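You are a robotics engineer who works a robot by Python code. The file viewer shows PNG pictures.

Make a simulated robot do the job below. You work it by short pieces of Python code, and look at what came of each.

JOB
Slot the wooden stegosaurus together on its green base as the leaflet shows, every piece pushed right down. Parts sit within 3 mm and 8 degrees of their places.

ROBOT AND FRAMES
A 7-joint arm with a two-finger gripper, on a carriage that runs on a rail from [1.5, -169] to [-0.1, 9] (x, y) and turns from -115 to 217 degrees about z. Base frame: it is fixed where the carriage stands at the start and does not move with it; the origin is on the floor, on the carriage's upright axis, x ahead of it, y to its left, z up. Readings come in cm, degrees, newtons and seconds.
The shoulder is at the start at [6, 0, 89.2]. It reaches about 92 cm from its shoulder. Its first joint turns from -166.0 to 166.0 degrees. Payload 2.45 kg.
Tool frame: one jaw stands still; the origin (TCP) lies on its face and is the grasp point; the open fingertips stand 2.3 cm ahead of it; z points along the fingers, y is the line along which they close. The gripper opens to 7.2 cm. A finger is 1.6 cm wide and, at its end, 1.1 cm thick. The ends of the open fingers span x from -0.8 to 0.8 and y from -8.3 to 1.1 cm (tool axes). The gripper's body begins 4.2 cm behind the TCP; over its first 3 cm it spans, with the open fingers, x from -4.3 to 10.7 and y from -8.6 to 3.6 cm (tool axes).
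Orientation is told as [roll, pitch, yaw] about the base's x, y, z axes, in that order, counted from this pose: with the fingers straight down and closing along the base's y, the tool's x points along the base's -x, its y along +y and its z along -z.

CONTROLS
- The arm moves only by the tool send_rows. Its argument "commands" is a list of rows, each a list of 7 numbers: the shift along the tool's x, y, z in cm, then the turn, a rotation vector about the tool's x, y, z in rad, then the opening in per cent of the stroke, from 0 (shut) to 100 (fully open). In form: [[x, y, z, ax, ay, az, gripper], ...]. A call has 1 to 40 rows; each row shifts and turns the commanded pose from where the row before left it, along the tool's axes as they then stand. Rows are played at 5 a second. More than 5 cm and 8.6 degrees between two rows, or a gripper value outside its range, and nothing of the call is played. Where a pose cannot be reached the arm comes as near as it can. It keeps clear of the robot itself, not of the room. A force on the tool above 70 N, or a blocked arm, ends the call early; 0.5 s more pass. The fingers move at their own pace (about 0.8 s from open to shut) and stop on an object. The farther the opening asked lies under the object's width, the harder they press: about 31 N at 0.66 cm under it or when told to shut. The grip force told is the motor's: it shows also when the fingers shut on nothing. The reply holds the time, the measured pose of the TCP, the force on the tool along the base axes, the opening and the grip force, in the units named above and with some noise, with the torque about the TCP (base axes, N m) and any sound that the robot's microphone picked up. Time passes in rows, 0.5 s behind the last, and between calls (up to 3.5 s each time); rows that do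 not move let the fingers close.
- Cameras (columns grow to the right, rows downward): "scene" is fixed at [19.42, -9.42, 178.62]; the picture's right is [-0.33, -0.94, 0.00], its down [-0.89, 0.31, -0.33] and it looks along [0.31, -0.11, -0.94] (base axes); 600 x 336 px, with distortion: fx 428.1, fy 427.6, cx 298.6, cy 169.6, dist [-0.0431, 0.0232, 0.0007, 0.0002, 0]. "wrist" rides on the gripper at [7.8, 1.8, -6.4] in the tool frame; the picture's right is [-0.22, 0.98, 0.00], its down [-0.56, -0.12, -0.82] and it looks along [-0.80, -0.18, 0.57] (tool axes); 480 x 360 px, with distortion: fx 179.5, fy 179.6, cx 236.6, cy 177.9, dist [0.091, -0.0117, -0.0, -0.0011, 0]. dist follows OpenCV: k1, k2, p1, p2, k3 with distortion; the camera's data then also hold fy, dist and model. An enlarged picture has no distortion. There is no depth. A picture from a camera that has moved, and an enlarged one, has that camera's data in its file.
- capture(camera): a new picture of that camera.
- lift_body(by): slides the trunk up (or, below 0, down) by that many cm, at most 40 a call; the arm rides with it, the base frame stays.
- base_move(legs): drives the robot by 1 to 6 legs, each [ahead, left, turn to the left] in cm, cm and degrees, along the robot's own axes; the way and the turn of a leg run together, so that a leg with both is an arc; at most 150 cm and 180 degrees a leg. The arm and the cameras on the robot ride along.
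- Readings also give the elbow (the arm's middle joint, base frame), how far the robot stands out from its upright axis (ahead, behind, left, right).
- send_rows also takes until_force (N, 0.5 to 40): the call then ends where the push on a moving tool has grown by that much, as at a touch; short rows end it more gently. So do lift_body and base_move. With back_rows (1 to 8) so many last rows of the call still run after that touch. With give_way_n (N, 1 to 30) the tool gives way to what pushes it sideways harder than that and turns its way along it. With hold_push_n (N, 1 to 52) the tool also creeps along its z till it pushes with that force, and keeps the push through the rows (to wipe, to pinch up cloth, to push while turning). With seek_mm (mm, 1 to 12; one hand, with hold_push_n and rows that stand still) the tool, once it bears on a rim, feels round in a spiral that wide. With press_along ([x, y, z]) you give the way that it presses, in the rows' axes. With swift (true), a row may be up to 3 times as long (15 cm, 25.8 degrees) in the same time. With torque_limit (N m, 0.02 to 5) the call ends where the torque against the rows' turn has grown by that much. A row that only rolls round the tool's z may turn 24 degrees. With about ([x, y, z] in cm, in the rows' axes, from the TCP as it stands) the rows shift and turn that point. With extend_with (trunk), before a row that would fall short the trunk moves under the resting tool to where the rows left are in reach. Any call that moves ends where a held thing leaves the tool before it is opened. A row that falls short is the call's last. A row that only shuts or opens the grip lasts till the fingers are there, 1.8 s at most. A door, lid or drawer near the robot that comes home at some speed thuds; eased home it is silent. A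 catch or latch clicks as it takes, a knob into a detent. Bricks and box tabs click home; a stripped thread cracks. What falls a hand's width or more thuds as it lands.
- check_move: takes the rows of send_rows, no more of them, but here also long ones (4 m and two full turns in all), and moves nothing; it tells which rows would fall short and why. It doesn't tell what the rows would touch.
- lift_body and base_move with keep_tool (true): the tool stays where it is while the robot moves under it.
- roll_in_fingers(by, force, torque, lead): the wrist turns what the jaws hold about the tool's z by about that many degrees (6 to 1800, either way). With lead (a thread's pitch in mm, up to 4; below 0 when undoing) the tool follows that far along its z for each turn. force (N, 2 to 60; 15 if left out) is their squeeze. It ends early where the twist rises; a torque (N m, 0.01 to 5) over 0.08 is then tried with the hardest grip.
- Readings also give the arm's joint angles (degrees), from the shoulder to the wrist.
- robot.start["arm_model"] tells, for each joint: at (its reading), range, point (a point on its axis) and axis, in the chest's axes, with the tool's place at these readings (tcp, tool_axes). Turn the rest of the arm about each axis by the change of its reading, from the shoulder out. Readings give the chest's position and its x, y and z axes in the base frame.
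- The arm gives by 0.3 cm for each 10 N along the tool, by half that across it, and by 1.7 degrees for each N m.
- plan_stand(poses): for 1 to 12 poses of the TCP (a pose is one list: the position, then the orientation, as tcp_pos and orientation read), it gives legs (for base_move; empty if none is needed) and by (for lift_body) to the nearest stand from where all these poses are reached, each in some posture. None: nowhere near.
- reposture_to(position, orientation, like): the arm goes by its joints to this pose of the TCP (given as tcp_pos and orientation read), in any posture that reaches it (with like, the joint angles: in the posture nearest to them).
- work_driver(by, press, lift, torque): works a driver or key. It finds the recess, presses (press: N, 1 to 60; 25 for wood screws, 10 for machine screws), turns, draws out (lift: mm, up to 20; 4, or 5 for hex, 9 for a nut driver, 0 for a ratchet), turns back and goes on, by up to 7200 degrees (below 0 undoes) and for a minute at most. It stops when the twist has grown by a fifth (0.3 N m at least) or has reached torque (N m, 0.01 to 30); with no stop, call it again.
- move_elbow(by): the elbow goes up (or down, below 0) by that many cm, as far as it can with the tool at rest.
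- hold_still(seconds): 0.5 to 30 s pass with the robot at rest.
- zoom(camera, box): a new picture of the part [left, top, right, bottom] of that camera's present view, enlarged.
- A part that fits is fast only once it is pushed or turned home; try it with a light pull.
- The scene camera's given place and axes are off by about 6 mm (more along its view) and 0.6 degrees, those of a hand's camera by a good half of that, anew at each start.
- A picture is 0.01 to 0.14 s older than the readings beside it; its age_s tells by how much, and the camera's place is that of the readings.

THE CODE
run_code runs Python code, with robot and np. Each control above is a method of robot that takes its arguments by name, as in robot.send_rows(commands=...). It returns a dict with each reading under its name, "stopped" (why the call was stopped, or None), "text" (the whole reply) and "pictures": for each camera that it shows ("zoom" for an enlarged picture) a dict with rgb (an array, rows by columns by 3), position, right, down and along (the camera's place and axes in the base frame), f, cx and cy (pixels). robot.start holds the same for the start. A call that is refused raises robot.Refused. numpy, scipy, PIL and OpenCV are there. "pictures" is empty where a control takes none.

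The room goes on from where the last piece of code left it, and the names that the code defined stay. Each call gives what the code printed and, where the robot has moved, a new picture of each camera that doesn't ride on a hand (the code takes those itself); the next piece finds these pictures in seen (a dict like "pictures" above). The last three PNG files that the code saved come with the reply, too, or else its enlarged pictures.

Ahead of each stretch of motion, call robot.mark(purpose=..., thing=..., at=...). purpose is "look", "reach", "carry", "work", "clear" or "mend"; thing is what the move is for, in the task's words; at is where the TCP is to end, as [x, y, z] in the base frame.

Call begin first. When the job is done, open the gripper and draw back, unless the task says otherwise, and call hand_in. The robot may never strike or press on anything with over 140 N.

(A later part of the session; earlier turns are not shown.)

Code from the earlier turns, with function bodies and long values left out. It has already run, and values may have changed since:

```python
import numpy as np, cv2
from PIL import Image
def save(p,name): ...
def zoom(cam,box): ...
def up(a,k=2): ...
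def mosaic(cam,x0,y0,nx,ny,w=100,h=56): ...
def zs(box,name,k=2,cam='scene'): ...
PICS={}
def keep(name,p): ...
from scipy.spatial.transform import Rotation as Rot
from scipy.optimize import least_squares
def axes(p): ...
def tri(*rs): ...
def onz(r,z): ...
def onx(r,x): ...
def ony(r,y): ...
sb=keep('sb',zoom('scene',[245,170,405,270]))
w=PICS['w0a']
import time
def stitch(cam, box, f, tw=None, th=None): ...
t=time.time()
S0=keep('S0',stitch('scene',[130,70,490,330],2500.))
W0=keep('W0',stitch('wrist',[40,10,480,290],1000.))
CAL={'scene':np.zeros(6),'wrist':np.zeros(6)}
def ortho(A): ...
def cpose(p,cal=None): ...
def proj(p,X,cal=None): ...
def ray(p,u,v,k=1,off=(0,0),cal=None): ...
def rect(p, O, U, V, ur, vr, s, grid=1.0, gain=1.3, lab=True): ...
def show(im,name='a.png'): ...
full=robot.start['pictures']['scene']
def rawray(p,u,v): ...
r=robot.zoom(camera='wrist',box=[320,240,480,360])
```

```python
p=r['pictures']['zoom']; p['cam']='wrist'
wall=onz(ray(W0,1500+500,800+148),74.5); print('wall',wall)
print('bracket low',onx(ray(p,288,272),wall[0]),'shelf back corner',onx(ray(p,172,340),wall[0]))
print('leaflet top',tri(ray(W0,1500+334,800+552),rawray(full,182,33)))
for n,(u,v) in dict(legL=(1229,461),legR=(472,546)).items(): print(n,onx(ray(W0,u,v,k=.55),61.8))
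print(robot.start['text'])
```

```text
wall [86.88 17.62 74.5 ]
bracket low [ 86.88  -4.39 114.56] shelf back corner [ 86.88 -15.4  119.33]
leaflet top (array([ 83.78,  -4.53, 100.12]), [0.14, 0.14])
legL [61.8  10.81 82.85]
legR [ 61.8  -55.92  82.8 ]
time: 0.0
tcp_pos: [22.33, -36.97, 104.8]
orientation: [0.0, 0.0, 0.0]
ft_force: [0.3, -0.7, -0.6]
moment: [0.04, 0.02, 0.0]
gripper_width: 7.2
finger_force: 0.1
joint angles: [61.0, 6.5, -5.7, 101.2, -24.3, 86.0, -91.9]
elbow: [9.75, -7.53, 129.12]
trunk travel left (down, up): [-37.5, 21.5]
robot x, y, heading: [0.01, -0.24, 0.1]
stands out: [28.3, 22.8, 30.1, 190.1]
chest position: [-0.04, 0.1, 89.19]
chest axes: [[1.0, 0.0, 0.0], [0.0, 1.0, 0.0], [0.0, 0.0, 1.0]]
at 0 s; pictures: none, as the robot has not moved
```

```python
R0=np.diag([-1.,1,-1])
def Rof(o): return Rot.from_euler('xyz',o,degrees=True).as_matrix()@R0
def oof(R): return Rot.from_matrix(R@R0).as_euler('xyz',degrees=True)
ST={'p':np.array(robot.start['tcp_pos'],float),'R':Rof(robot.start['orientation']),'g':100.,'last':robot.start}
def brief(r):
    print('t',r['time'],'tcp',r['tcp_pos'],'ori',r['orientation'],'F',r['ft_force'],'M',r['moment'],'w',r['gripper_width'],'ff',r['finger_force'],'stop',r['stopped'])
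    for l in r['text'].split('\n'):
        if not l.startswith(('time','tcp_pos','orientation','ft_force','moment','gripper_width','finger_force','joint angles','elbow','trunk travel','robot x','stands out','chest ')): print('   |',l)
def torows(poses):
    p,R=ST['p'].copy(),ST['R'].copy(); rows=[]
    for q,Q,g in poses:
        rows.append([float(x) for x in list(R.T@(q-p))+list(Rot.from_matrix(R.T@Q).as_rotvec())+[g]]); p,R=np.array(q,float),Q
    return rows
def play(poses,quiet=False,**kw):
    rows=torows(poses); r=robot.send_rows(commands=rows,**kw)
    if r['stopped'] is None: ST['p'],ST['R']=np.array(poses[-1][0],float),poses[-1][1]
    else: ST['p'],ST['R']=np.array(r['tcp_pos'],float),Rof(r['orientation'])
    ST['g']=poses[-1][2]; ST['last']=r
    if not quiet: brief(r)
    return r
def curve(pts,rad):
    pts=[np.array(p,float) for p in pts]; out=[pts[0]]
    for i in range(1,len(pts)-1):
        a,b,c=pts[i-1],pts[i],pts[i+1]; la,lc=np.linalg.norm(a-b),np.linalg.norm(c-b)
        ra=min(rad,la*(0.5 if i>1 else 0.8)); rc=min(rad,lc*(0.5 if i<len(pts)-2 else 0.8))
        A=b+(a-b)/la*ra; C=b+(c-b)/lc*rc
        for t in np.linspace(0,1,15): out.append((1-t)**2*A+2*t*(1-t)*b+t*t*C)
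    out.append(pts[-1]); out=np.array(out)
    s=np.r_[0,np.cumsum(np.linalg.norm(np.diff(out,axis=0),axis=1))]
    return out,s
def plan(pts,ori=None,g=None,v=3.8,rad=4.,turn=(0,1),grip=(0,1),acc=1.0,wmax=7.5):
    # smooth rows through pts; turn/grip: part of the way (0..1) over which they change
    C,s=curve([ST['p']]+list(pts),rad); L=s[-1]
    Ra=ST['R']; Rb=Ra if ori is None else Rof(ori); rv=Rot.from_matrix(Ra.T@Rb).as_rotvec(); ang=np.degrees(np.linalg.norm(rv))
    g0=ST['g']; g1=g0 if g is None else g
    fr=lambda x,ab: float(np.clip((x-ab[0])/max(ab[1]-ab[0],1e-6),0,1))
    for n in range(1,60):
        k=np.arange(n)+0.5; w=np.minimum(np.minimum(k,n-k)*acc,v); 
        if w.sum()<L-1e-9: continue
        u=np.cumsum(w)/w.sum()
        ta=np.array([0]+[fr(x,turn) for x in u])
        if np.max(np.diff(ta))*ang<=wmax: break
    return [(np.array([np.interp(x*L,s,C[:,j]) for j in range(3)]),Ra@Rot.from_rotvec(rv*fr(x,turn)).as_matrix(),g0+(g1-g0)*fr(x,grip)) for x in u]
def go(pts,ori=None,g=None,quiet=False,kw={},**k):
    return play(plan(pts,ori,g,**k),quiet=quiet,**kw)
ps=plan([[42,-13,96],[62.3,10.3,88]],[0,0,-90],30)
print(len(ps)); print(robot.check_move(commands=torows(ps))['text'])
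robot.mark(purpose='reach',thing='front leg piece',at=[62.3,10.3,82])
r=go([[42,-12,96.5]],[0,0,-50],60)
print(r['joint angles'],r['elbow'],r['chest position'])
p=robot.capture(camera='wrist')['pictures']['wrist']; show(up(p['rgb']),'a.png'); print({k:v for k,v in p.items() if k!='rgb'})
```

```text
21
every row is in reach
t 3.0 tcp [42.03, -12.05, 96.39] ori [-0.1, 0.0, -49.8] F [0.5, -0.4, -0.7] M [-0.01, -0.02, -0.01] w 4.34 ff 0.1 stop None
   | joints allow a turn about the tool's z of: [160.0, -190.0]
[29.7, 7.1, 12.4, 116.2, -20.2, 66.9, 15.3] [14.0, -3.54, 129.01] [-0.03, 0.1, 89.19]
{'position': array([ 38.2 ,  -4.83, 102.78]), 'right': array([ 0.89,  0.46, -0.  ]), 'down': array([ 0.27, -0.51,  0.82]), 'along': array([ 0.38, -0.73, -0.57]), 'f': 179.5, 'cx': 236.6, 'cy': 177.9, 'fy': 179.6, 'dist': array([ 0.09, -0.01, -0.  , -0.  ,  0.  ]), 'model': 'radial', 'age_s': 0.023}
at 3 s; pictures: scene, a.png
```

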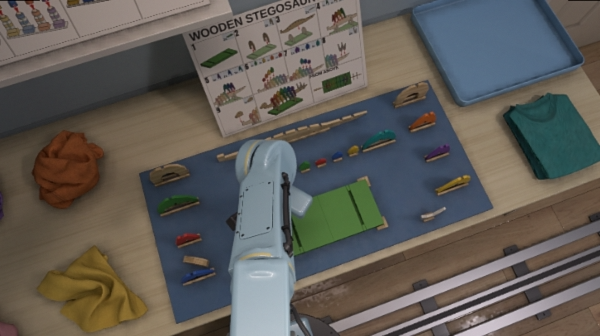

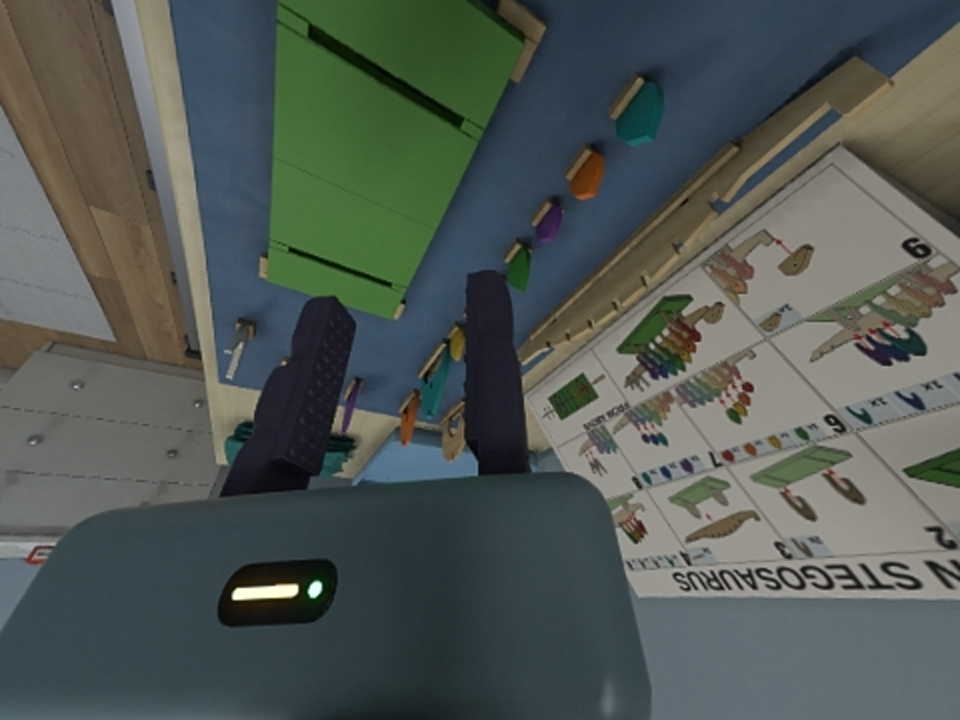

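```python
W1=keep('W1',stitch('wrist',[90,0,480,300],1000.))
S1=keep('S1',stitch('scene',[340,120,500,240],2500.))
for i in range(3):
    q=robot.capture(camera='wrist'); p=q['pictures']['wrist']; print(p['position'],np.round(p['right']*1e4),q.get('tcp_pos'))
show(cv2.resize(W1['rgb'],None,fx=.6,fy=.6,interpolation=cv2.INTER_AREA))
print(W1['rgb'].shape)
```

```text
[ 38.2   -4.83 102.78] [8865. 4628.  -20.] None
[ 38.2   -4.83 102.78] [8865. 4628.  -20.] None
[ 38.2   -4.83 102.78] [8865. 4628.  -20.] None
(1598, 2042, 3)
at 3 s; pictures: a.png
```

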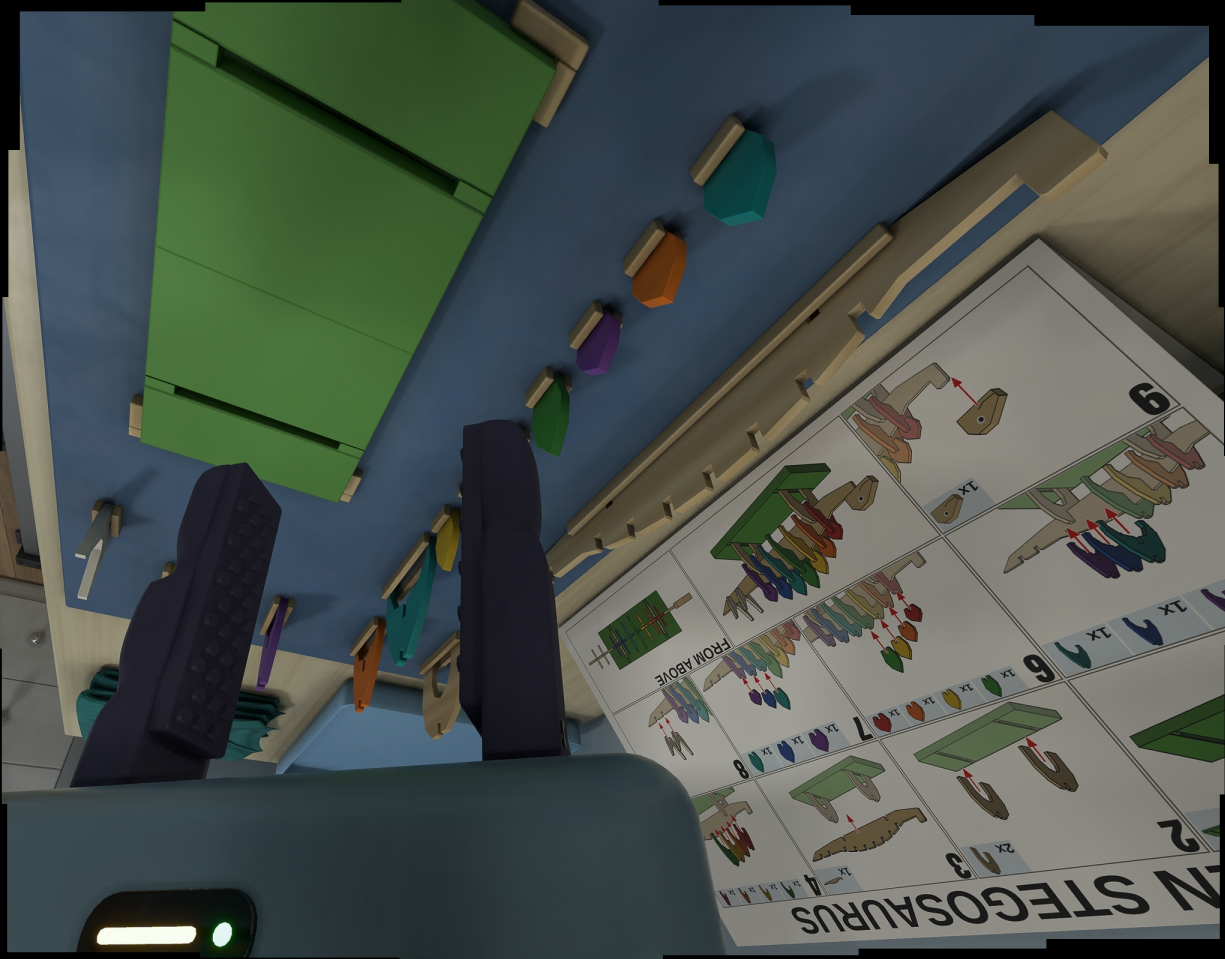

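```python
r=go([[58,7,92],[62.4,10.3,88]],[0,0,-90],30,turn=(0,0.85))
print(r['joint angles'],r['elbow'],r['chest position'])
W2=keep('W2',stitch('wrist',[20,0,420,260],1000.))
show(cv2.resize(W2['rgb'],None,fx=.6,fy=.6,interpolation=cv2.INTER_AREA))
print(W2['rgb'].shape,W2['position'])
```

```text
t 5.9 tcp [62.43, 10.27, 87.99] ori [-0.3, -0.2, -90.2] F [-0.9, -0.9, 0.9] M [0.05, 0.04, 0.01] w 2.14 ff 0.1 stop None
   | joints allow a turn about the tool's z of: [190.0, -280.0]
[-3.3, 37.5, 11.3, 83.6, -27.5, 70.5, 87.2] [33.6, 2.21, 119.13] [0.06, -0.04, 89.26]
(1387, 2100, 3) [64.04 18.11 94.3 ]
at 6 s; pictures: scene, a.png
```

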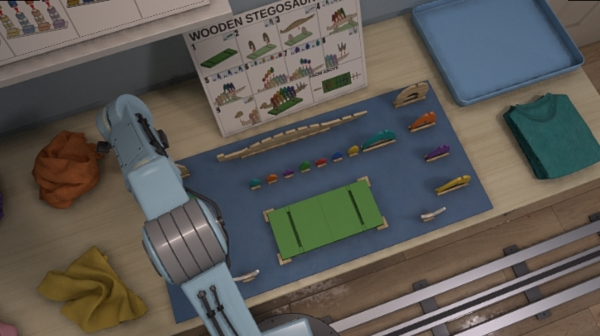

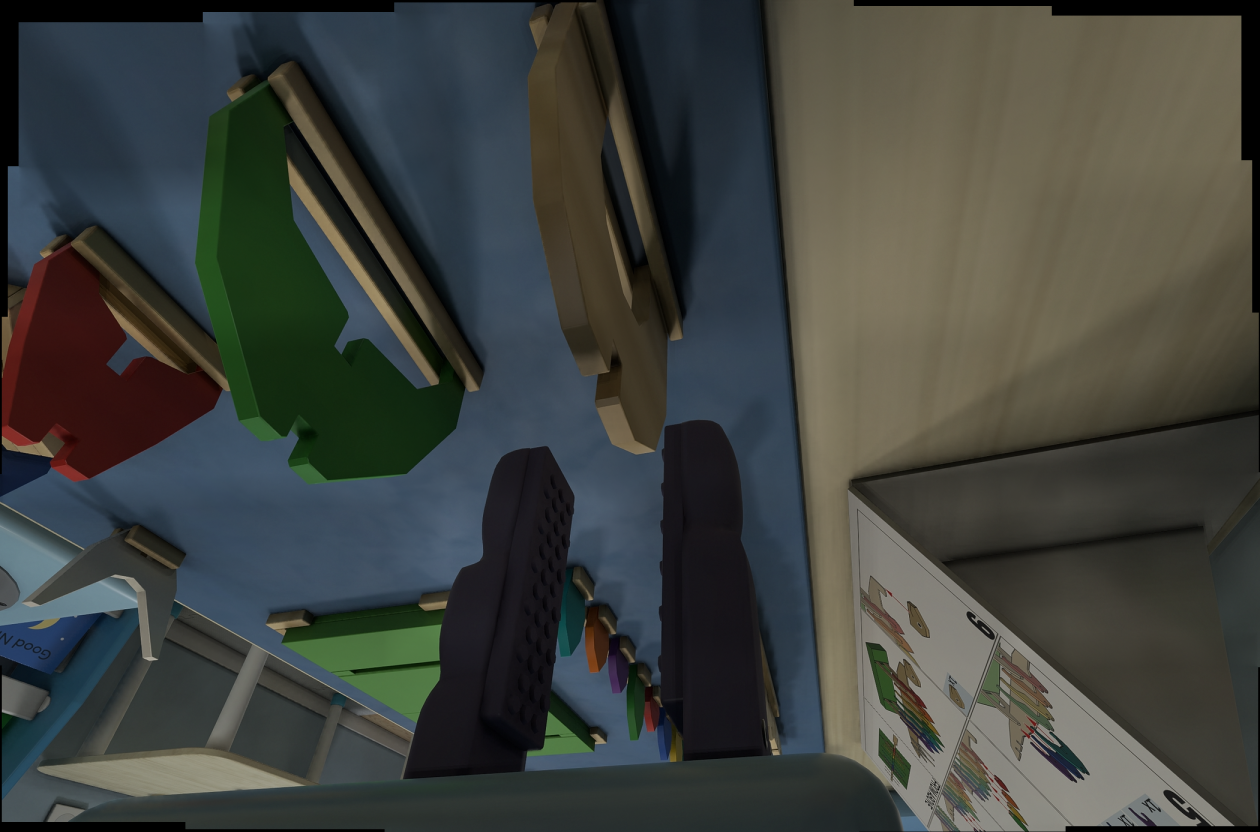

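```python
sb['cam']='scene'; PICS['w0a']['cam']='wrist'
SL=keep('SL',stitch('scene',[175,0,375,140],2500.))
def un(u,v,k): return np.array([(u+.5)/k-.5,(v+.5)/k-.5])
OBS=[('A',sb,un(216,283,2)),('B',sb,un(864,60,2)),('C',sb,un(990,353,2)),('D',sb,un(319,594,2)),
('A',W0,un(1008,284,.55)),('B',W0,un(638,348,.55)),('C',W0,un(618,195,.55)),('D',W0,un(1098,93,.55)),
('A',W1,un(557,66,.6)),('B',W1,un(341,502,.6)),('C',W1,un(141,443,.6)),
('D',W2,un(282,643,.6)),('B',W2,un(594,752,.6)),
('L',W0,un(952,454,.55)),('L',W1,un(1038,238,.6)),('L',W2,un(850,488,.6))]
names=sorted({o[0] for o in OBS})
X0={n:tri(*[ray(p,*uv) for m,p,uv in OBS if m==n])[0] for n in names}
sig=np.r_[[.5]*3,[.008]*3,[.3]*3,[.005]*3]
def res(x):
    cal={'scene':x[:6],'wrist':x[6:12]}; X=dict(zip(names,x[12:].reshape(-1,3)))
    r=[(proj(p,X[n],cal)-uv)/1.5 for n,p,uv in OBS]
    z=np.array([X[n][2] for n in 'ABCD'])
    return np.r_[np.ravel(r),x[:12]/sig,(z-z.mean())/.02]
s=least_squares(res,np.r_[np.zeros(12),np.ravel([X0[n] for n in names])])
print(s.x[:3],np.degrees(s.x[3:6]),s.x[6:9],np.degrees(s.x[9:12])); print(s.x[12:].reshape(-1,3)); print(s.fun[:2*len(OBS)]*1.5)
CAL['scene']=s.x[:6];CAL['wrist']=s.x[6:12]
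zb=s.x[14]
show(np.vstack([rect(p,[0,0,zb],[0,1,0],[1,0,0],(-8,-38),(31.5,46.5),30) for p in (S0,W0,W1)]))
show(SL['rgb'],'b.png')
```

```text
[-0.03  0.3  -0.6 ] [-0.47  0.04 -0.35] [-0.26 -0.35 -0.21] [-0.08  0.37 -0.36]
[[ 43.7   -9.69  76.45]
 [ 44.17 -35.86  76.44]
 [ 31.99 -36.    76.44]
 [ 31.77  -9.92  76.45]
 [ 67.46  -4.88  74.27]]
[-1.45  1.39  0.48 -1.48  0.67  0.83  0.28 -0.57 -1.15 -2.23  3.04 -0.49 -1.42  5.72  0.71 -0.98  0.86  0.49 -2.77  0.96 -3.17 -4.74  1.94 -0.66  2.85  1.55
 -0.22  0.81 -0.09 -0.23 -0.14 -0.11]
at 6 s; pictures: a.png, b.png
```

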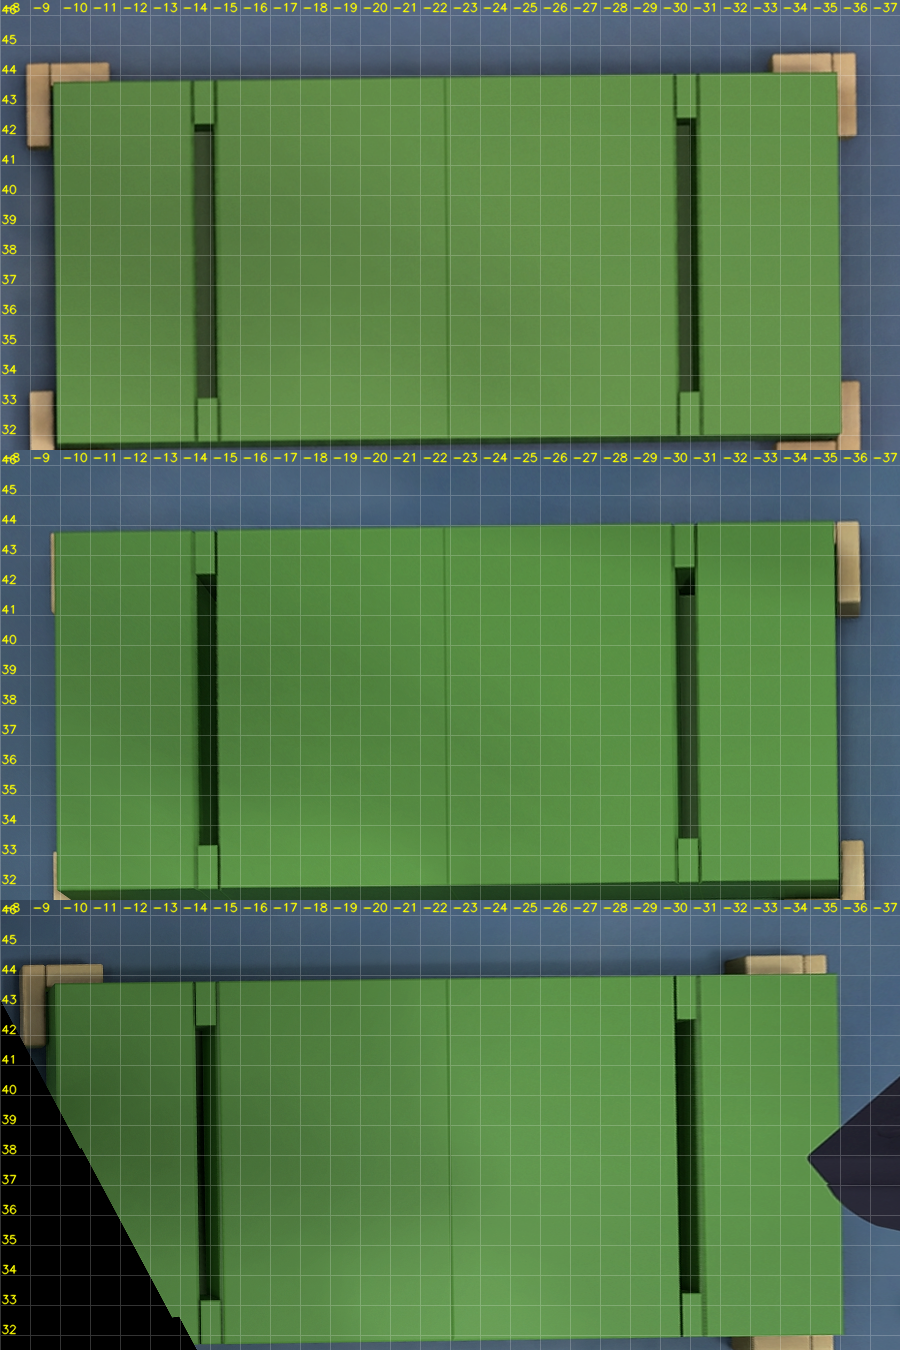

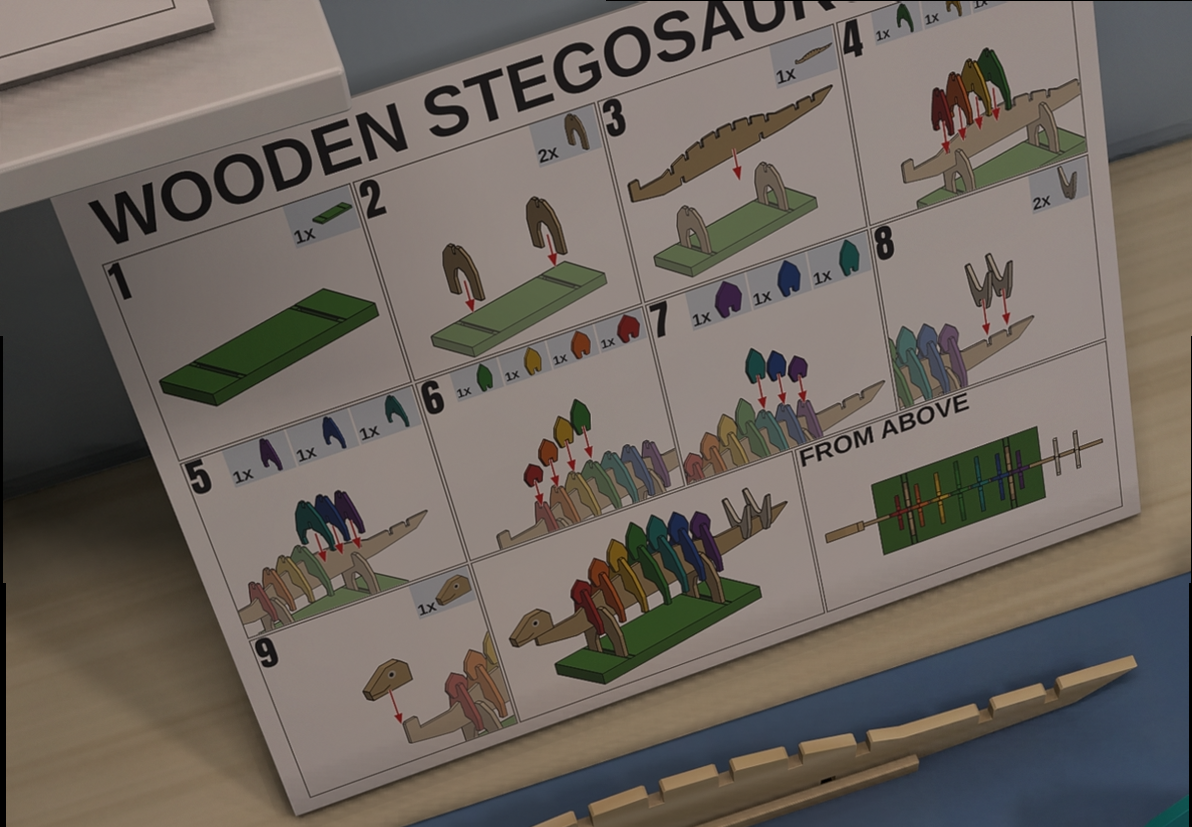

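```python
from scipy.ndimage import map_coordinates, gaussian_filter1d
LBL=X=None
LBL=tri(ray(SL,297,814),ray(W0,*un(952,454,.55)),ray(W1,*un(1038,238,.6)),ray(W2,*un(850,488,.6)));print(LBL)
LBR=tri(ray(SL,1140,512),ray(W1,*un(566,630,.6)));print(LBR)
LTL=tri(ray(SL,51,199),ray(W0,*un(1009,743,.55)));print(LTL)
LO=LBL[0];LU=LBR[0]-LO;LW=np.linalg.norm(LU);LU/=LW;LV=LTL[0]-LO;LV-=LU*(LV@LU);LH=np.linalg.norm(LV);LV/=LH;print(LW,LH)
ims=[rect(p,LO,LU,LV,(-1,LW+1),(-1,LH+1),14,grid=0) for p in (SL,W0,W1,W2)]
show(np.vstack([np.hstack(ims[:2]),np.hstack(ims[2:])]))
```

```text
(array([67.47, -4.93, 74.25]), [0.11, 0.07, 0.05, 0.01])
(array([ 70.16, -47.02,  73.92]), [0.44, 0.44])
(array([82.67, -4.09, 99.95]), [0.0, 0.0])
42.175904731763666 29.87254337233533
at 6 s; pictures: a.png
```

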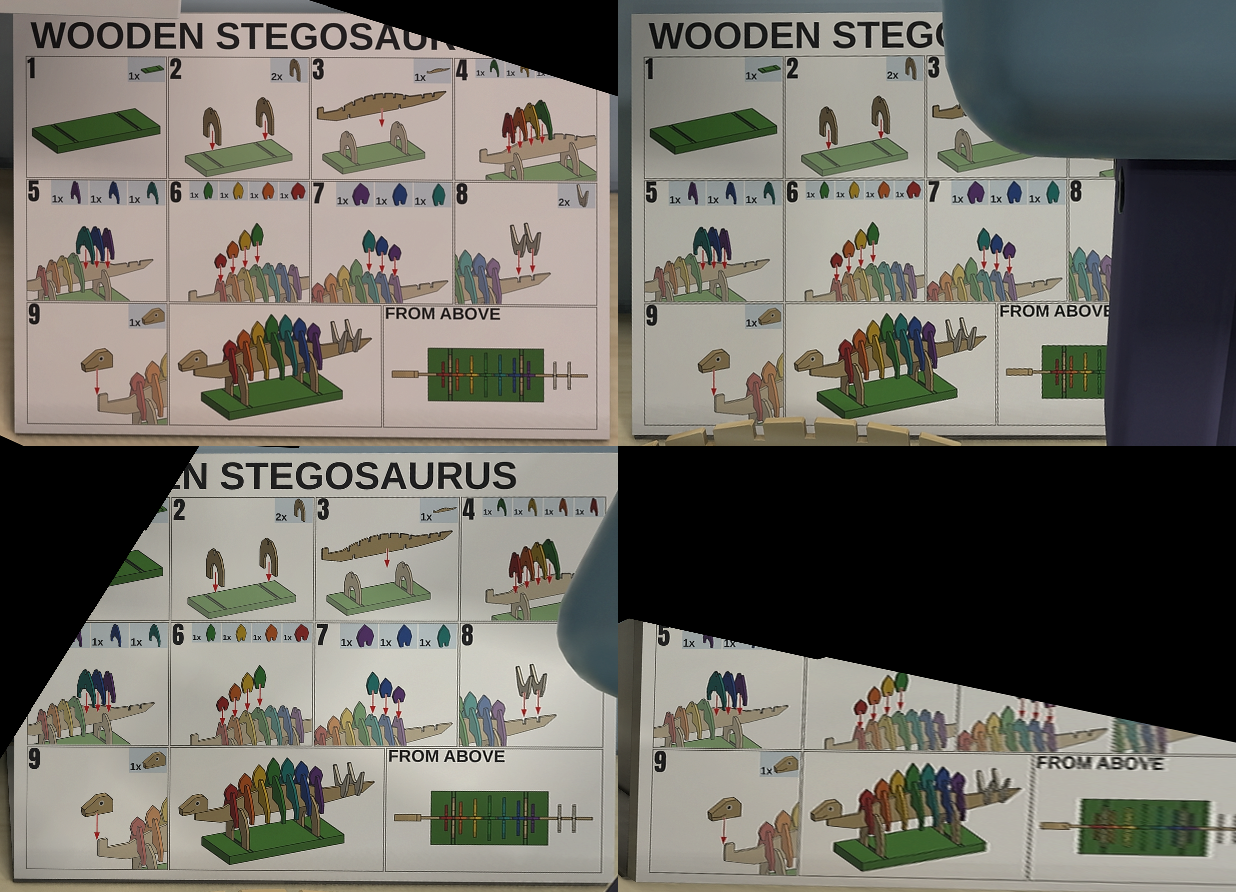

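```python
def cpose(p,cal=None):
    cal=cal or CAL; c=cal[p['cam']]
    if p.get('id') in cal: c=c+cal[p['id']]
    if '_A' not in p: p['_A']=ortho(axes(p))
    A=p['_A']
    return np.array(p['position'],float)+A.T@c[:3], A.T@Rot.from_rotvec(c[3:]).as_matrix()
for k in ('W0','W1','W2'): PICS[k]['id']=k
def edgepts(p,P0,P1,w=5,mode='edge',step=14,t0=.06,t1=.94,cal=None,minq=2.):
    a,b=proj(p,np.array([P0,P1]),cal); L=np.linalg.norm(b-a)
    if not np.isfinite(L) or L<4 or L>6000: return np.zeros((0,2))
    d=(b-a)/L; n=np.array([-d[1],d[0]]); N=max(2,int(L*(t1-t0)/step)); ts=t0+(np.arange(N)+.5)/N*(t1-t0)
    hl=min(step,L*(t1-t0)/N)/2
    off=np.arange(-w-2,w+2.01,.25); al=np.linspace(-hl,hl,9); out=[]
    H,Wd=p['rgb'].shape[:2]
    for t in ts:
        c=a+(b-a)*t; G=c+off[:,None,None]*n+al[None,:,None]*d
        if G[...,0].min()<2 or G[...,1].min()<2 or G[...,0].max()>Wd-3 or G[...,1].max()>H-3: continue
        G=G.astype(np.float32); pr=cv2.remap(p['rgb'],G[...,0],G[...,1],cv2.INTER_CUBIC).astype(float).mean(1)
        if pr.sum(1).min()<1: continue
        if mode=='edge': g=np.linalg.norm(gaussian_filter1d(pr,3,axis=0,order=1),axis=1)*4
        else: g=gaussian_filter1d(pr.sum(1),4,order=2)*16
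        g[:8]=0;g[-8:]=0; i=int(np.argmax(g))
        if i<=8 or i>=len(g)-9 or g[i]<minq: continue
        dd=(g[i-1]-g[i+1])/(2*(g[i-1]-2*g[i]+g[i+1])); out.append(c+(off[i]+dd*.25)*n)
    return np.array(out).reshape(-1,2)
def lineres(p,P0,P1,pts,cal=None):
    a,b=proj(p,np.array([P0,P1]),cal); d=(b-a)/np.linalg.norm(b-a); return (pts-a)@np.array([-d[1],d[0]])
def basesegs(b):
    cx,cy,z,th,hw,hl,sy,sx=b; c,s_=np.cos(th),np.sin(th)
    P=lambda u,v:np.array([cx+c*u-s_*v,cy+s_*u+c*v,z])
    S={'far':(P(hw,hl-2.2),P(hw,-hl+2.2)),'near':(P(-hw,hl-2.2),P(-hw,-hl+2.2)),'left':(P(hw-2.2,hl),P(-hw+2.2,hl)),'right':(P(hw-2.2,-hl),P(-hw+2.2,-hl)),'mid':(P(hw,0),P(-hw,0))}
    for nm,a in (('L',1),('R',-1)):
        for e,q in (('f',1),('n',-1)): S['e'+nm+e]=(P(q*sx,a*sy-.22),P(q*sx,a*sy+.22))
    return S
def patchmatch(ref,im,s,half=1.6,srch=.9):
    out=[];h=int(half*s);m=int(srch*s)
    g=lambda a:(lambda x:x-cv2.GaussianBlur(x,(0,0),8))(cv2.GaussianBlur(cv2.cvtColor(a,cv2.COLOR_RGB2GRAY).astype(np.float32),(0,0),1.2))
    A,B=g(ref),g(im)
    for v in range(h+m,A.shape[0]-h-m,2*h):
        for u in range(h+m,A.shape[1]-h-m,2*h):
            T=A[v-h:v+h+1,u-h:u+h+1]
            gy,gx=np.gradient(T); ev=np.linalg.eigvalsh([[np.mean(gx*gx),np.mean(gx*gy)],[np.mean(gx*gy),np.mean(gy*gy)]])
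            if ev[0]<3 or ref[v-h:v+h+1,u-h:u+h+1].sum(2).min()<1 or im[v-h-m:v+h+m+1,u-h-m:u+h+m+1].sum(2).min()<1: continue
            c=cv2.matchTemplate(B[v-h-m:v+h+m+1,u-h-m:u+h+m+1],T,cv2.TM_CCOEFF_NORMED); j,i=np.unravel_index(c.argmax(),c.shape)
            if c[j,i]<.85 or min(i,j)==0 or max(i,j)==2*m: continue
            di=(c[j,i-1]-c[j,i+1])/(2*(c[j,i-1]-2*c[j,i]+c[j,i+1]));dj=(c[j-1,i]-c[j+1,i])/(2*(c[j-1,i]-2*c[j,i]+c[j+1,i]))
            out.append((u,v,u+i+di-m,v+j+dj-m))
    return np.array(out).reshape(-1,4)
def leafobs(p,s=30):
    ref=rect(SL,LO,LU,LV,(0,42),(0,29.7),s,grid=0,gain=1); im=rect(p,LO,LU,LV,(0,42),(0,29.7),s,grid=0,gain=1)
    m=patchmatch(ref,im,s); X=lambda uv:LO+uv[:,:1]/s*LU+(29.7-uv[:,1:2]/s)*LV
    return proj(SL,X(m[:,:2])),proj(p,X(m[:,2:]))
LOBS={p['id']:leafobs(p) for p in (W0,W1,W2)}; print({k:len(v[0]) for k,v in LOBS.items()})
BASE=np.array([37.9,-22.85,76.45,0.0125,6,13,8.05,4.55])
def rays(p,uv,cal):
    o,R=cpose(p,cal); d=np.c_[(uv[:,0]-p['cx'])/p['f'],(uv[:,1]-p['cy'])/p['f'],np.ones(len(uv))]@R.T; return o,d
def baseobs(p,w,skip=()):
    return [(p,k,edgepts(p,*sg,w=w,mode='line' if k=='mid' else 'edge',minq=.8 if k=='mid' else 2)) for k,sg in basesegs(BASE).items() if k not in skip]
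def overlay(p,segs,pts=(),box=None,k=1.,gain=1.4,cal=None,col=(255,0,0)):
    if box is None:
        uv=proj(p,np.array([q for sg in segs for q in sg]),cal); box=[*(uv.min(0)-40),*(uv.max(0)+40)]
    H,Wd=p['rgb'].shape[:2]; x0,y0,x1,y1=int(max(0,box[0])),int(max(0,box[1])),int(min(Wd,box[2])),int(min(H,box[3]))
    im=cv2.resize(np.clip(p['rgb'][y0:y1,x0:x1]*gain,0,255).astype(np.uint8),None,fx=k,fy=k,interpolation=cv2.INTER_CUBIC if k>=1 else cv2.INTER_AREA)
    T=lambda q:tuple(int(round(c*16)) for c in ((np.array(q)-[x0,y0]+.5)*k-.5))
    for sg in segs:
        a,b=proj(p,np.array(sg),cal); cv2.line(im,T(a),T(b),col,1,cv2.LINE_AA,4)
    for q in pts: cv2.circle(im,T(q),24,(255,255,0),-1,cv2.LINE_AA,4)
    return im
EOBS=baseobs(S0,4)+baseobs(W0,5)+baseobs(W1,5)+baseobs(W2,5,skip=('eLf','eRf','eLn','eRn','mid'))
def solve(perview=None,views=('W0','W1','W2')):
    nv=len(views)
    def unp(x):
        cal={'scene':x[:6],'wrist':x[6:12]}
        if perview:
            for i,k in enumerate(views): cal[k]=x[23+6*i:29+6*i]
        return cal,x[12:20],x[20:23]
    LN=np.cross(LU,LV)
    def res(x,parts=False):
        cal,b,lp=unp(x); S=basesegs(b); r={}
        for p,k,pts in EOBS:
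            if len(pts): r[(p.get('id','S'),k)]=lineres(p,*S[k],pts,cal)
        n=LN+lp[0]*LU+lp[1]*LV; O=LO+lp[2]*LN
        for k,(a,bb) in LOBS.items():
            o,d=rays(SL,a,cal); X=o+d*(((O-o)@n)/(d@n))[:,None]; r[(k,'leaf')]=(proj(PICS[k],X,cal)-bb).ravel()
        if parts: return r
        pr=[x[:12]/sig]
        if perview: pr.append(x[23:]/np.tile(np.r_[[perview[0]]*3,[np.radians(perview[1])]*3],nv))
        rr=np.concatenate(list(r.values()))/.5
        rr=np.sign(rr)*np.sqrt(2*np.log1p(rr*rr/2))*0.5
        return np.r_[rr,np.concatenate(pr)]
    x0=np.r_[CAL['scene'],CAL['wrist'],BASE,np.zeros(3+(6*nv if perview else 0))]
    s=least_squares(res,x0,x_scale='jac'); x=s.x; cal,b,lp=unp(x)
    sd=np.sqrt(np.diag(np.linalg.inv(s.jac.T@s.jac)))
    for k,c in cal.items(): print(k,np.round(c[:3],3),np.degrees(c[3:]))
    print('sd wrist',sd[6:9],np.degrees(sd[9:12]),'base',np.round(b*1000)/10,'yaw',np.degrees(b[3]),sd[12:15])
    print({k:(len(v),round(float(np.median(v)),1),round(float(np.median(abs(v))),1)) for k,v in res(x,True).items()})
    return cal,b
c1,b1=solve(); c2,b2=solve((.05,.15))
```

```text
{'W0': 38, 'W1': 47, 'W2': 1}
scene [ 0.36  0.12 -0.61] [-0.49 -0.46 -0.05]
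wrist [ 0.16 -0.75 -0.74] [-0.89  0.29  0.17]
sd wrist [0. 0. 0.] [0.01 0.01 0.01] base [     3815.3     -2231.       7680.9         0.8       599.1      1301.4 -20265332.7       455.4] yaw 0.4622296465109668 [0.   0.01 0.01]
{('S', 'far'): (31, -0.3, 0.3), ('S', 'near'): (32, -0.1, 0.1), ('S', 'left'): (11, -0.3, 0.3), ('S', 'right'): (11, 0.4, 0.4), ('S', 'mid'): (17, -0.0, 0.1), ('S', 'eLf'): (2, 0.2, 0.2), ('S', 'eLn'): (2, -0.3, 0.3), ('S', 'eRf'): (2, 0.3, 0.3), ('S', 'eRn'): (2, 0.3, 0.3), ('W0', 'far'): (35, 0.4, 0.4), ('W0', 'near'): (46, 3.6, 3.6), ('W0', 'left'): (15, 0.9, 0.9), ('W0', 'right'): (10, -0.4, 0.4), ('W0', 'mid'): (19, -0.1, 0.1), ('W0', 'eLf'): (2, -0.6, 0.6), ('W0', 'eLn'): (2, -2.7, 2.7), ('W0', 'eRf'): (2, -1.6, 1.6), ('W0', 'eRn'): (2, -3.5, 3.5), ('W1', 'far'): (40, -0.0, 0.1), ('W1', 'near'): (34, -0.1, 0.2), ('W1', 'left'): (3, -0.5, 0.5), ('W1', 'right'): (10, -0.3, 0.7), ('W1', 'mid'): (29, 0.5, 0.7), ('W1', 'eLf'): (2, -0.6, 0.6), ('W1', 'eLn'): (2, 1.4, 1.4), ('W1', 'eRf'): (2, -0.4, 0.4), ('W1', 'eRn'): (2, -0.0, 0.0), ('W2', 'far'): (7, 2.2, 2.2), ('W2', 'near'): (14, 1.1, 1.1), ('W2', 'left'): (11, -0.4, 0.4), ('W2', 'right'): (6, -4.1, 4.1), ('W0', 'leaf'): (76, 0.3, 1.4), ('W1', 'leaf'): (94, -0.1, 0.3), ('W2', 'leaf'): (2, -0.3, 5.1)}
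scene [ 0.11  0.3  -0.23] [-0.52 -0.09 -0.16]
wrist [-0.13 -0.58 -0.36] [-0.38  0.24 -0.16]
W0 [ 0.    0.   -0.11] [ 0.05  0.03 -0.  ]
W1 [ 0.05 -0.12  0.07] [-0.12 -0.11 -0.06]
W2 [0.   0.03 0.04] [-0.05  0.1   0.01]
sd wrist [0.01 0.02 0.02] [0.09 0.09 0.09] base [    3789.7    -2269.8     7653.2        0.9      598.9     1300.5 -5327630.5      455.8] yaw 0.527988979641632 [0.03 0.03 0.03]
{('S', 'far'): (31, 0.0, 0.1), ('S', 'near'): (32, -0.1, 0.1), ('S', 'left'): (11, -0.2, 0.2), ('S', 'right'): (11, 0.2, 0.2), ('S', 'mid'): (17, 0.1, 0.1), ('S', 'eLf'): (2, -0.2, 0.2), ('S', 'eLn'): (2, -0.1, 0.1), ('S', 'eRf'): (2, -0.1, 0.1), ('S', 'eRn'): (2, 0.3, 0.3), ('W0', 'far'): (35, 0.1, 0.2), ('W0', 'near'): (46, 0.0, 0.2), ('W0', 'left'): (15, 0.1, 0.1), ('W0', 'right'): (10, -0.3, 0.3), ('W0', 'mid'): (19, -0.0, 0.0), ('W0', 'eLf'): (2, -0.7, 0.7), ('W0', 'eLn'): (2, -0.1, 0.1), ('W0', 'eRf'): (2, -0.4, 0.4), ('W0', 'eRn'): (2, 0.5, 0.5), ('W1', 'far'): (40, -0.1, 0.1), ('W1', 'near'): (34, 0.1, 0.1), ('W1', 'left'): (3, -0.6, 0.6), ('W1', 'right'): (10, -0.2, 0.3), ('W1', 'mid'): (29, 0.1, 0.1), ('W1', 'eLf'): (2, -0.6, 0.6), ('W1', 'eLn'): (2, 1.4, 1.4), ('W1', 'eRf'): (2, -0.4, 0.4), ('W1', 'eRn'): (2, 0.5, 0.5), ('W2', 'far'): (7, -0.3, 0.3), ('W2', 'near'): (14, 0.2, 0.2), ('W2', 'left'): (11, 0.2, 0.2), ('W2', 'right'): (6, -0.1, 0.1), ('W0', 'leaf'): (76, -0.0, 0.2), ('W1', 'leaf'): (94, 0.0, 0.2), ('W2', 'leaf'): (2, -3.3, 3.3)}
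at 6 s; pictures: none, as the robot has not moved
```

```python
A0=ortho(axes(W0)); MR=R0.T@A0.T   # camera axes in the tool frame (nominal)
print(MR.T)
def tcp_from(p,Mt=np.array([7.83,1.82,-6.33])):
    R=ortho(axes(p)).T@MR.T; return np.array(p['position'])-R@Mt,R
for p in (W0,W1,W2):
    t,R=tcp_from(p); print(t,oof(R))
ref=None
for i in range(4):
    r=robot.hold_still(seconds=0.5); z=zoom('wrist',[200,80,280,140]); t,R=tcp_from(z)
    g=cv2.cvtColor(z['rgb'],cv2.COLOR_RGB2GRAY).astype(np.float32)
    if ref is None: ref=g
    print(r['tcp_pos'],r['orientation'],r['chest position'],r['robot x, y, heading'],r['joint angles'],t,oof(R),np.round(cv2.phaseCorrelate(ref[:200],g[:200])[0],2),r['ft_force'])
show(z['rgb'])
```

```text
[[-0.22  0.98  0.  ]
 [-0.56 -0.13 -0.82]
 [-0.8  -0.18  0.57]]
[ 22.33 -36.97 104.79] [0. 0. 0.]
[ 41.85 -12.    96.47] [ -0.13  -0.08 -49.84]
[62.17 10.27 88.  ] [ -0.2   -0.2  -90.21]
[62.4, 10.29, 88.01] [-0.3, -0.1, -90.2] [0.05, -0.04, 89.26] [0.01, -0.24, 0.1] [-3.3, 37.4, 11.3, 83.7, -27.5, 70.4, 87.2] [62.14 10.29 88.02] [ -0.16  -0.17 -90.17] [0. 0.] [0.2, -0.1, 0.3]
[62.39, 10.28, 88.01] [-0.3, -0.1, -90.2] [0.05, -0.04, 89.26] [0.01, -0.24, 0.1] [-3.3, 37.4, 11.3, 83.7, -27.5, 70.4, 87.2] [62.13 10.28 88.02] [ -0.16  -0.17 -90.17] [ 0.25 -0.09] [0.1, 0.0, 0.6]
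[62.39, 10.28, 88.01] [-0.3, -0.1, -90.2] [0.05, -0.04, 89.26] [0.01, -0.24, 0.1] [-3.3, 37.4, 11.3, 83.7, -27.5, 70.4, 87.2] [62.13 10.28 88.02] [ -0.16  -0.17 -90.17] [ 0.2  -0.03] [0.8, 0.0, -0.4]
[62.39, 10.28, 88.01] [-0.3, -0.1, -90.2] [0.05, -0.04, 89.26] [0.01, -0.24, 0.1] [-3.3, 37.4, 11.3, 83.7, -27.5, 70.4, 87.2] [62.13 10.28 88.02] [ -0.16  -0.17 -90.17] [ 0.22 -0.03] [0.1, -0.2, 0.2]
at 8 s; pictures: scene, a.png
```

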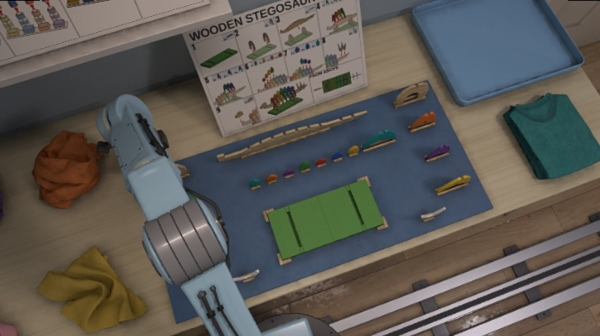

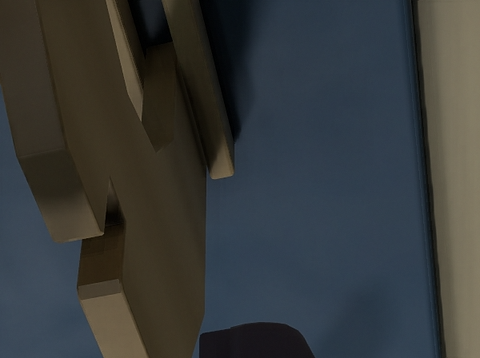

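```python
def normcrop(p,xr,yr,f=1500):
    u,v=np.meshgrid(np.arange(xr[0],xr[1],1/f),np.arange(yr[0],yr[1],1/f))
    return np.clip(cv2.remap(p['rgb'],(p['cx']+p['f']*u).astype(np.float32),(p['cy']+p['f']*v).astype(np.float32),cv2.INTER_CUBIC)*2.0,0,255).astype(np.uint8)
ims=[normcrop(p,(-0.05,0.2),(-0.28,0.35)) for p in (W0,W1,W2)]
im=np.hstack(ims); im[::50,:,:]=im[::50,:,:]//2+60
for j in range(3):
    for i in range(0,ims[0].shape[1],50): im[:,j*ims[0].shape[1]+i]=im[:,j*ims[0].shape[1]+i]//2+60
show(im)
W0['tcp']=([22.33,-36.97,104.8],[0,0,0]);W1['tcp']=([42.03,-12.05,96.39],[-.1,0,-49.8]);W2['tcp']=([62.43,10.27,87.99],[-.3,-.2,-90.2])
for p in (W0,W1,W2): p['pos0']=np.array(p['position']);p['A0']=ortho(axes(p))
Mt=np.array([7.83,1.82,-6.32])
for mode in ('pos','both'):
    for p in (W0,W1,W2):
        R=Rof(p['tcp'][1]); p['position']=np.array(p['tcp'][0])+R@Mt
        p['_A']=(R@MR).T if mode=='both' else p['A0']
    print('-----',mode); c1,b1=solve(); 
for p in (W0,W1,W2): p['position']=p['pos0'];p['_A']=p['A0']
```

```text
----- pos
scene [-0.03  0.27 -0.29] [-0.47  0.04 -0.41]
wrist [-0.35 -0.48 -0.45] [-0.47  0.42 -0.28]
sd wrist [0. 0. 0.] [0.01 0.01 0.01] base [     3795.3     -2287.4      7664.7         1.3       599.9      1301.2 -18244554.3       454.5] yaw 0.7230184135568605 [0.   0.   0.01]
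{('S', 'far'): (31, 0.1, 0.2), ('S', 'near'): (32, -0.6, 0.6), ('S', 'left'): (11, -0.4, 0.4), ('S', 'right'): (11, 0.1, 0.1), ('S', 'mid'): (17, 0.1, 0.1), ('S', 'eLf'): (2, 0.2, 0.2), ('S', 'eLn'): (2, -0.3, 0.3), ('S', 'eRf'): (2, 0.6, 0.6), ('S', 'eRn'): (2, 0.3, 0.3), ('W0', 'far'): (35, 0.0, 0.2), ('W0', 'near'): (46, -0.0, 0.1), ('W0', 'left'): (15, -0.1, 0.1), ('W0', 'right'): (10, -0.1, 0.1), ('W0', 'mid'): (19, 0.1, 0.1), ('W0', 'eLf'): (2, -0.3, 0.3), ('W0', 'eLn'): (2, -0.7, 0.7), ('W0', 'eRf'): (2, 0.1, 0.1), ('W0', 'eRn'): (2, -0.0, 0.0), ('W1', 'far'): (40, -0.1, 0.1), ('W1', 'near'): (34, 0.3, 0.3), ('W1', 'left'): (3, 0.7, 0.7), ('W1', 'right'): (10, -0.3, 0.3), ('W1', 'mid'): (29, -0.0, 0.0), ('W1', 'eLf'): (2, 0.0, 0.0), ('W1', 'eLn'): (2, -0.7, 0.7), ('W1', 'eRf'): (2, 0.5, 0.5), ('W1', 'eRn'): (2, 0.1, 0.1), ('W2', 'far'): (7, -1.0, 1.0), ('W2', 'near'): (14, -0.2, 0.2), ('W2', 'left'): (11, 2.6, 2.6), ('W2', 'right'): (6, 0.5, 0.6), ('W0', 'leaf'): (76, 0.2, 0.3), ('W1', 'leaf'): (94, -0.2, 0.4), ('W2', 'leaf'): (2, -3.3, 10.2)}
----- both
scene [-0.01  0.24 -0.41] [-0.48 -0.01 -0.41]
wrist [-0.36 -0.48 -0.45] [-0.43  0.47 -0.27]
sd wrist [0. 0. 0.] [0.02 0.01 0.02] base [    3796.6    -2282.5     7660.4        1.4      600.4     1302.3 -4951648.3      456.4] yaw 0.8246893391198488 [0.01 0.01 0.02]
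{('S', 'far'): (31, 0.1, 0.1), ('S', 'near'): (32, -0.4, 0.4), ('S', 'left'): (11, -0.2, 0.2), ('S', 'right'): (11, 0.0, 0.0), ('S', 'mid'): (17, 0.2, 0.2), ('S', 'eLf'): (2, 0.1, 0.1), ('S', 'eLn'): (2, 0.3, 0.3), ('S', 'eRf'): (2, -0.1, 0.1), ('S', 'eRn'): (2, 0.2, 0.2), ('W0', 'far'): (35, 0.1, 0.1), ('W0', 'near'): (46, 0.1, 0.3), ('W0', 'left'): (15, 0.1, 0.1), ('W0', 'right'): (10, -0.2, 0.2), ('W0', 'mid'): (19, 0.0, 0.1), ('W0', 'eLf'): (2, -0.5, 0.5), ('W0', 'eLn'): (2, -0.1, 0.1), ('W0', 'eRf'): (2, -0.6, 0.6), ('W0', 'eRn'): (2, -0.1, 0.1), ('W1', 'far'): (40, -0.1, 0.1), ('W1', 'near'): (34, 0.1, 0.2), ('W1', 'left'): (3, -0.5, 0.5), ('W1', 'right'): (10, 0.4, 0.4), ('W1', 'mid'): (29, -0.1, 0.1), ('W1', 'eLf'): (2, -0.5, 0.5), ('W1', 'eLn'): (2, 0.4, 0.4), ('W1', 'eRf'): (2, -0.2, 0.2), ('W1', 'eRn'): (2, 0.8, 0.8), ('W2', 'far'): (7, -0.2, 0.2), ('W2', 'near'): (14, 0.8, 0.8), ('W2', 'left'): (11, 0.3, 0.3), ('W2', 'right'): (6, -0.5, 0.5), ('W0', 'leaf'): (76, -0.0, 0.3), ('W1', 'leaf'): (94, -0.1, 0.4), ('W2', 'leaf'): (2, -3.3, 7.4)}
at 8 s; pictures: a.png
```

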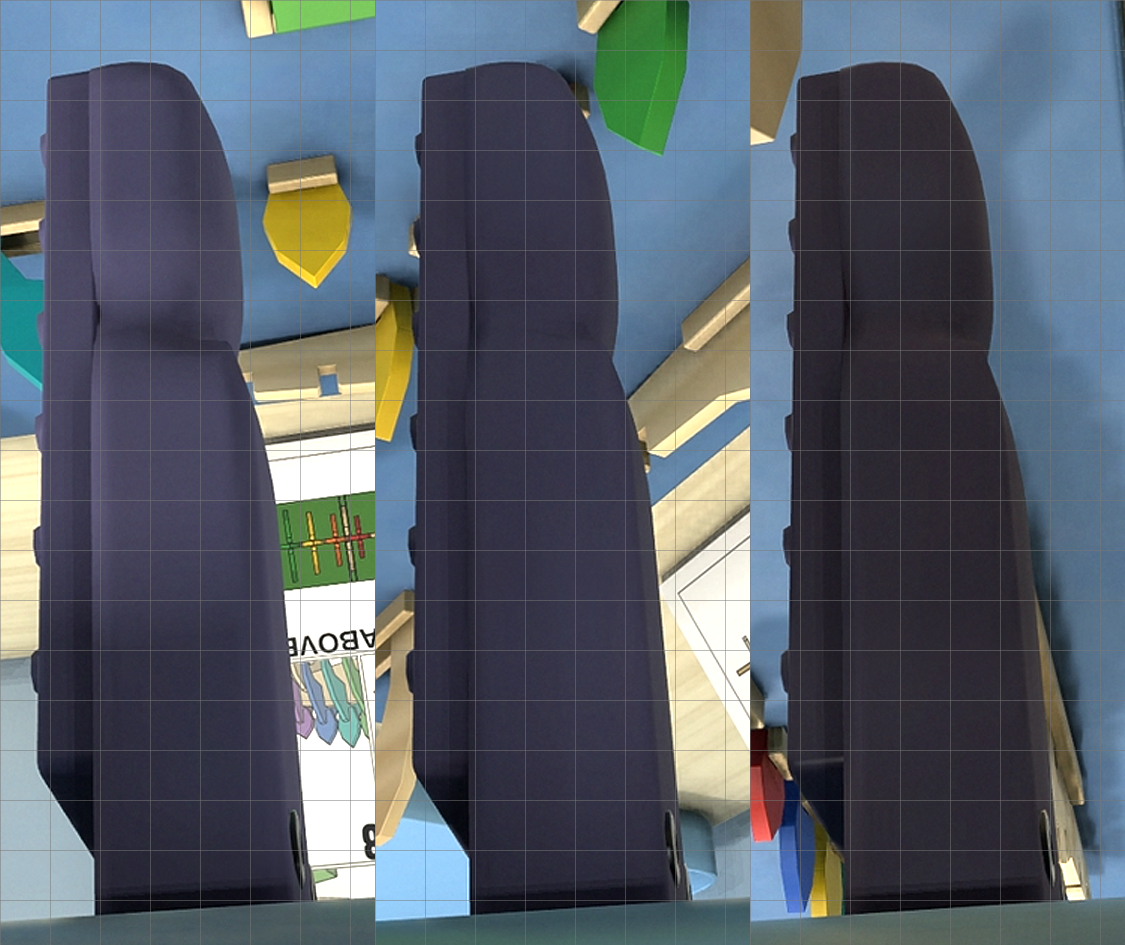

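```python
def tiles(items,half=40,k=4,gain=2.0,cols=3):
    # magnified crops round (picture, u, v) with a cross at the given place
    out=[]
    for it in items:
        p,u,v=it[:3]; u,v=float(u),float(v)
        M=np.array([[1/k,0,u-half],[0,1/k,v-half]])
        im=cv2.warpAffine(p['rgb'],M,(2*half*k,2*half*k),flags=cv2.INTER_CUBIC|cv2.WARP_INVERSE_MAP)
        im=np.clip(im.astype(float)*gain,0,255).astype(np.uint8); c=half*k
        for d in (-1,1):
            cv2.line(im,(c+d*6,c),(c+d*20,c),(255,0,0),1); cv2.line(im,(c,c+d*6),(c,c+d*20),(255,0,0),1)
        im[0]=255;im[:,0]=255
        if len(it)>3: cv2.putText(im,str(it[3]),(4,14),0,.45,(255,255,0),1,cv2.LINE_AA)
        out.append(im)
    while len(out)%cols: out.append(out[0]*0)
    return np.vstack([np.hstack(out[i:i+cols]) for i in range(0,len(out),cols)])
FP=[(W0,*un(244,417,.55)),(W1,*un(247,463,.6)),(W2,*un(547,446,.6)),(W0,*un(283,456,.55)),(W1,*un(281,510,.6)),(W2,*un(574,493,.6)),(W0,*un(557,363,.55)),(W1,*un(463,426,.6)),(W2,*un(665,426,.6))]
show(tiles(FP,gain=3))
```

```text
at 8 s; pictures: a.png
```

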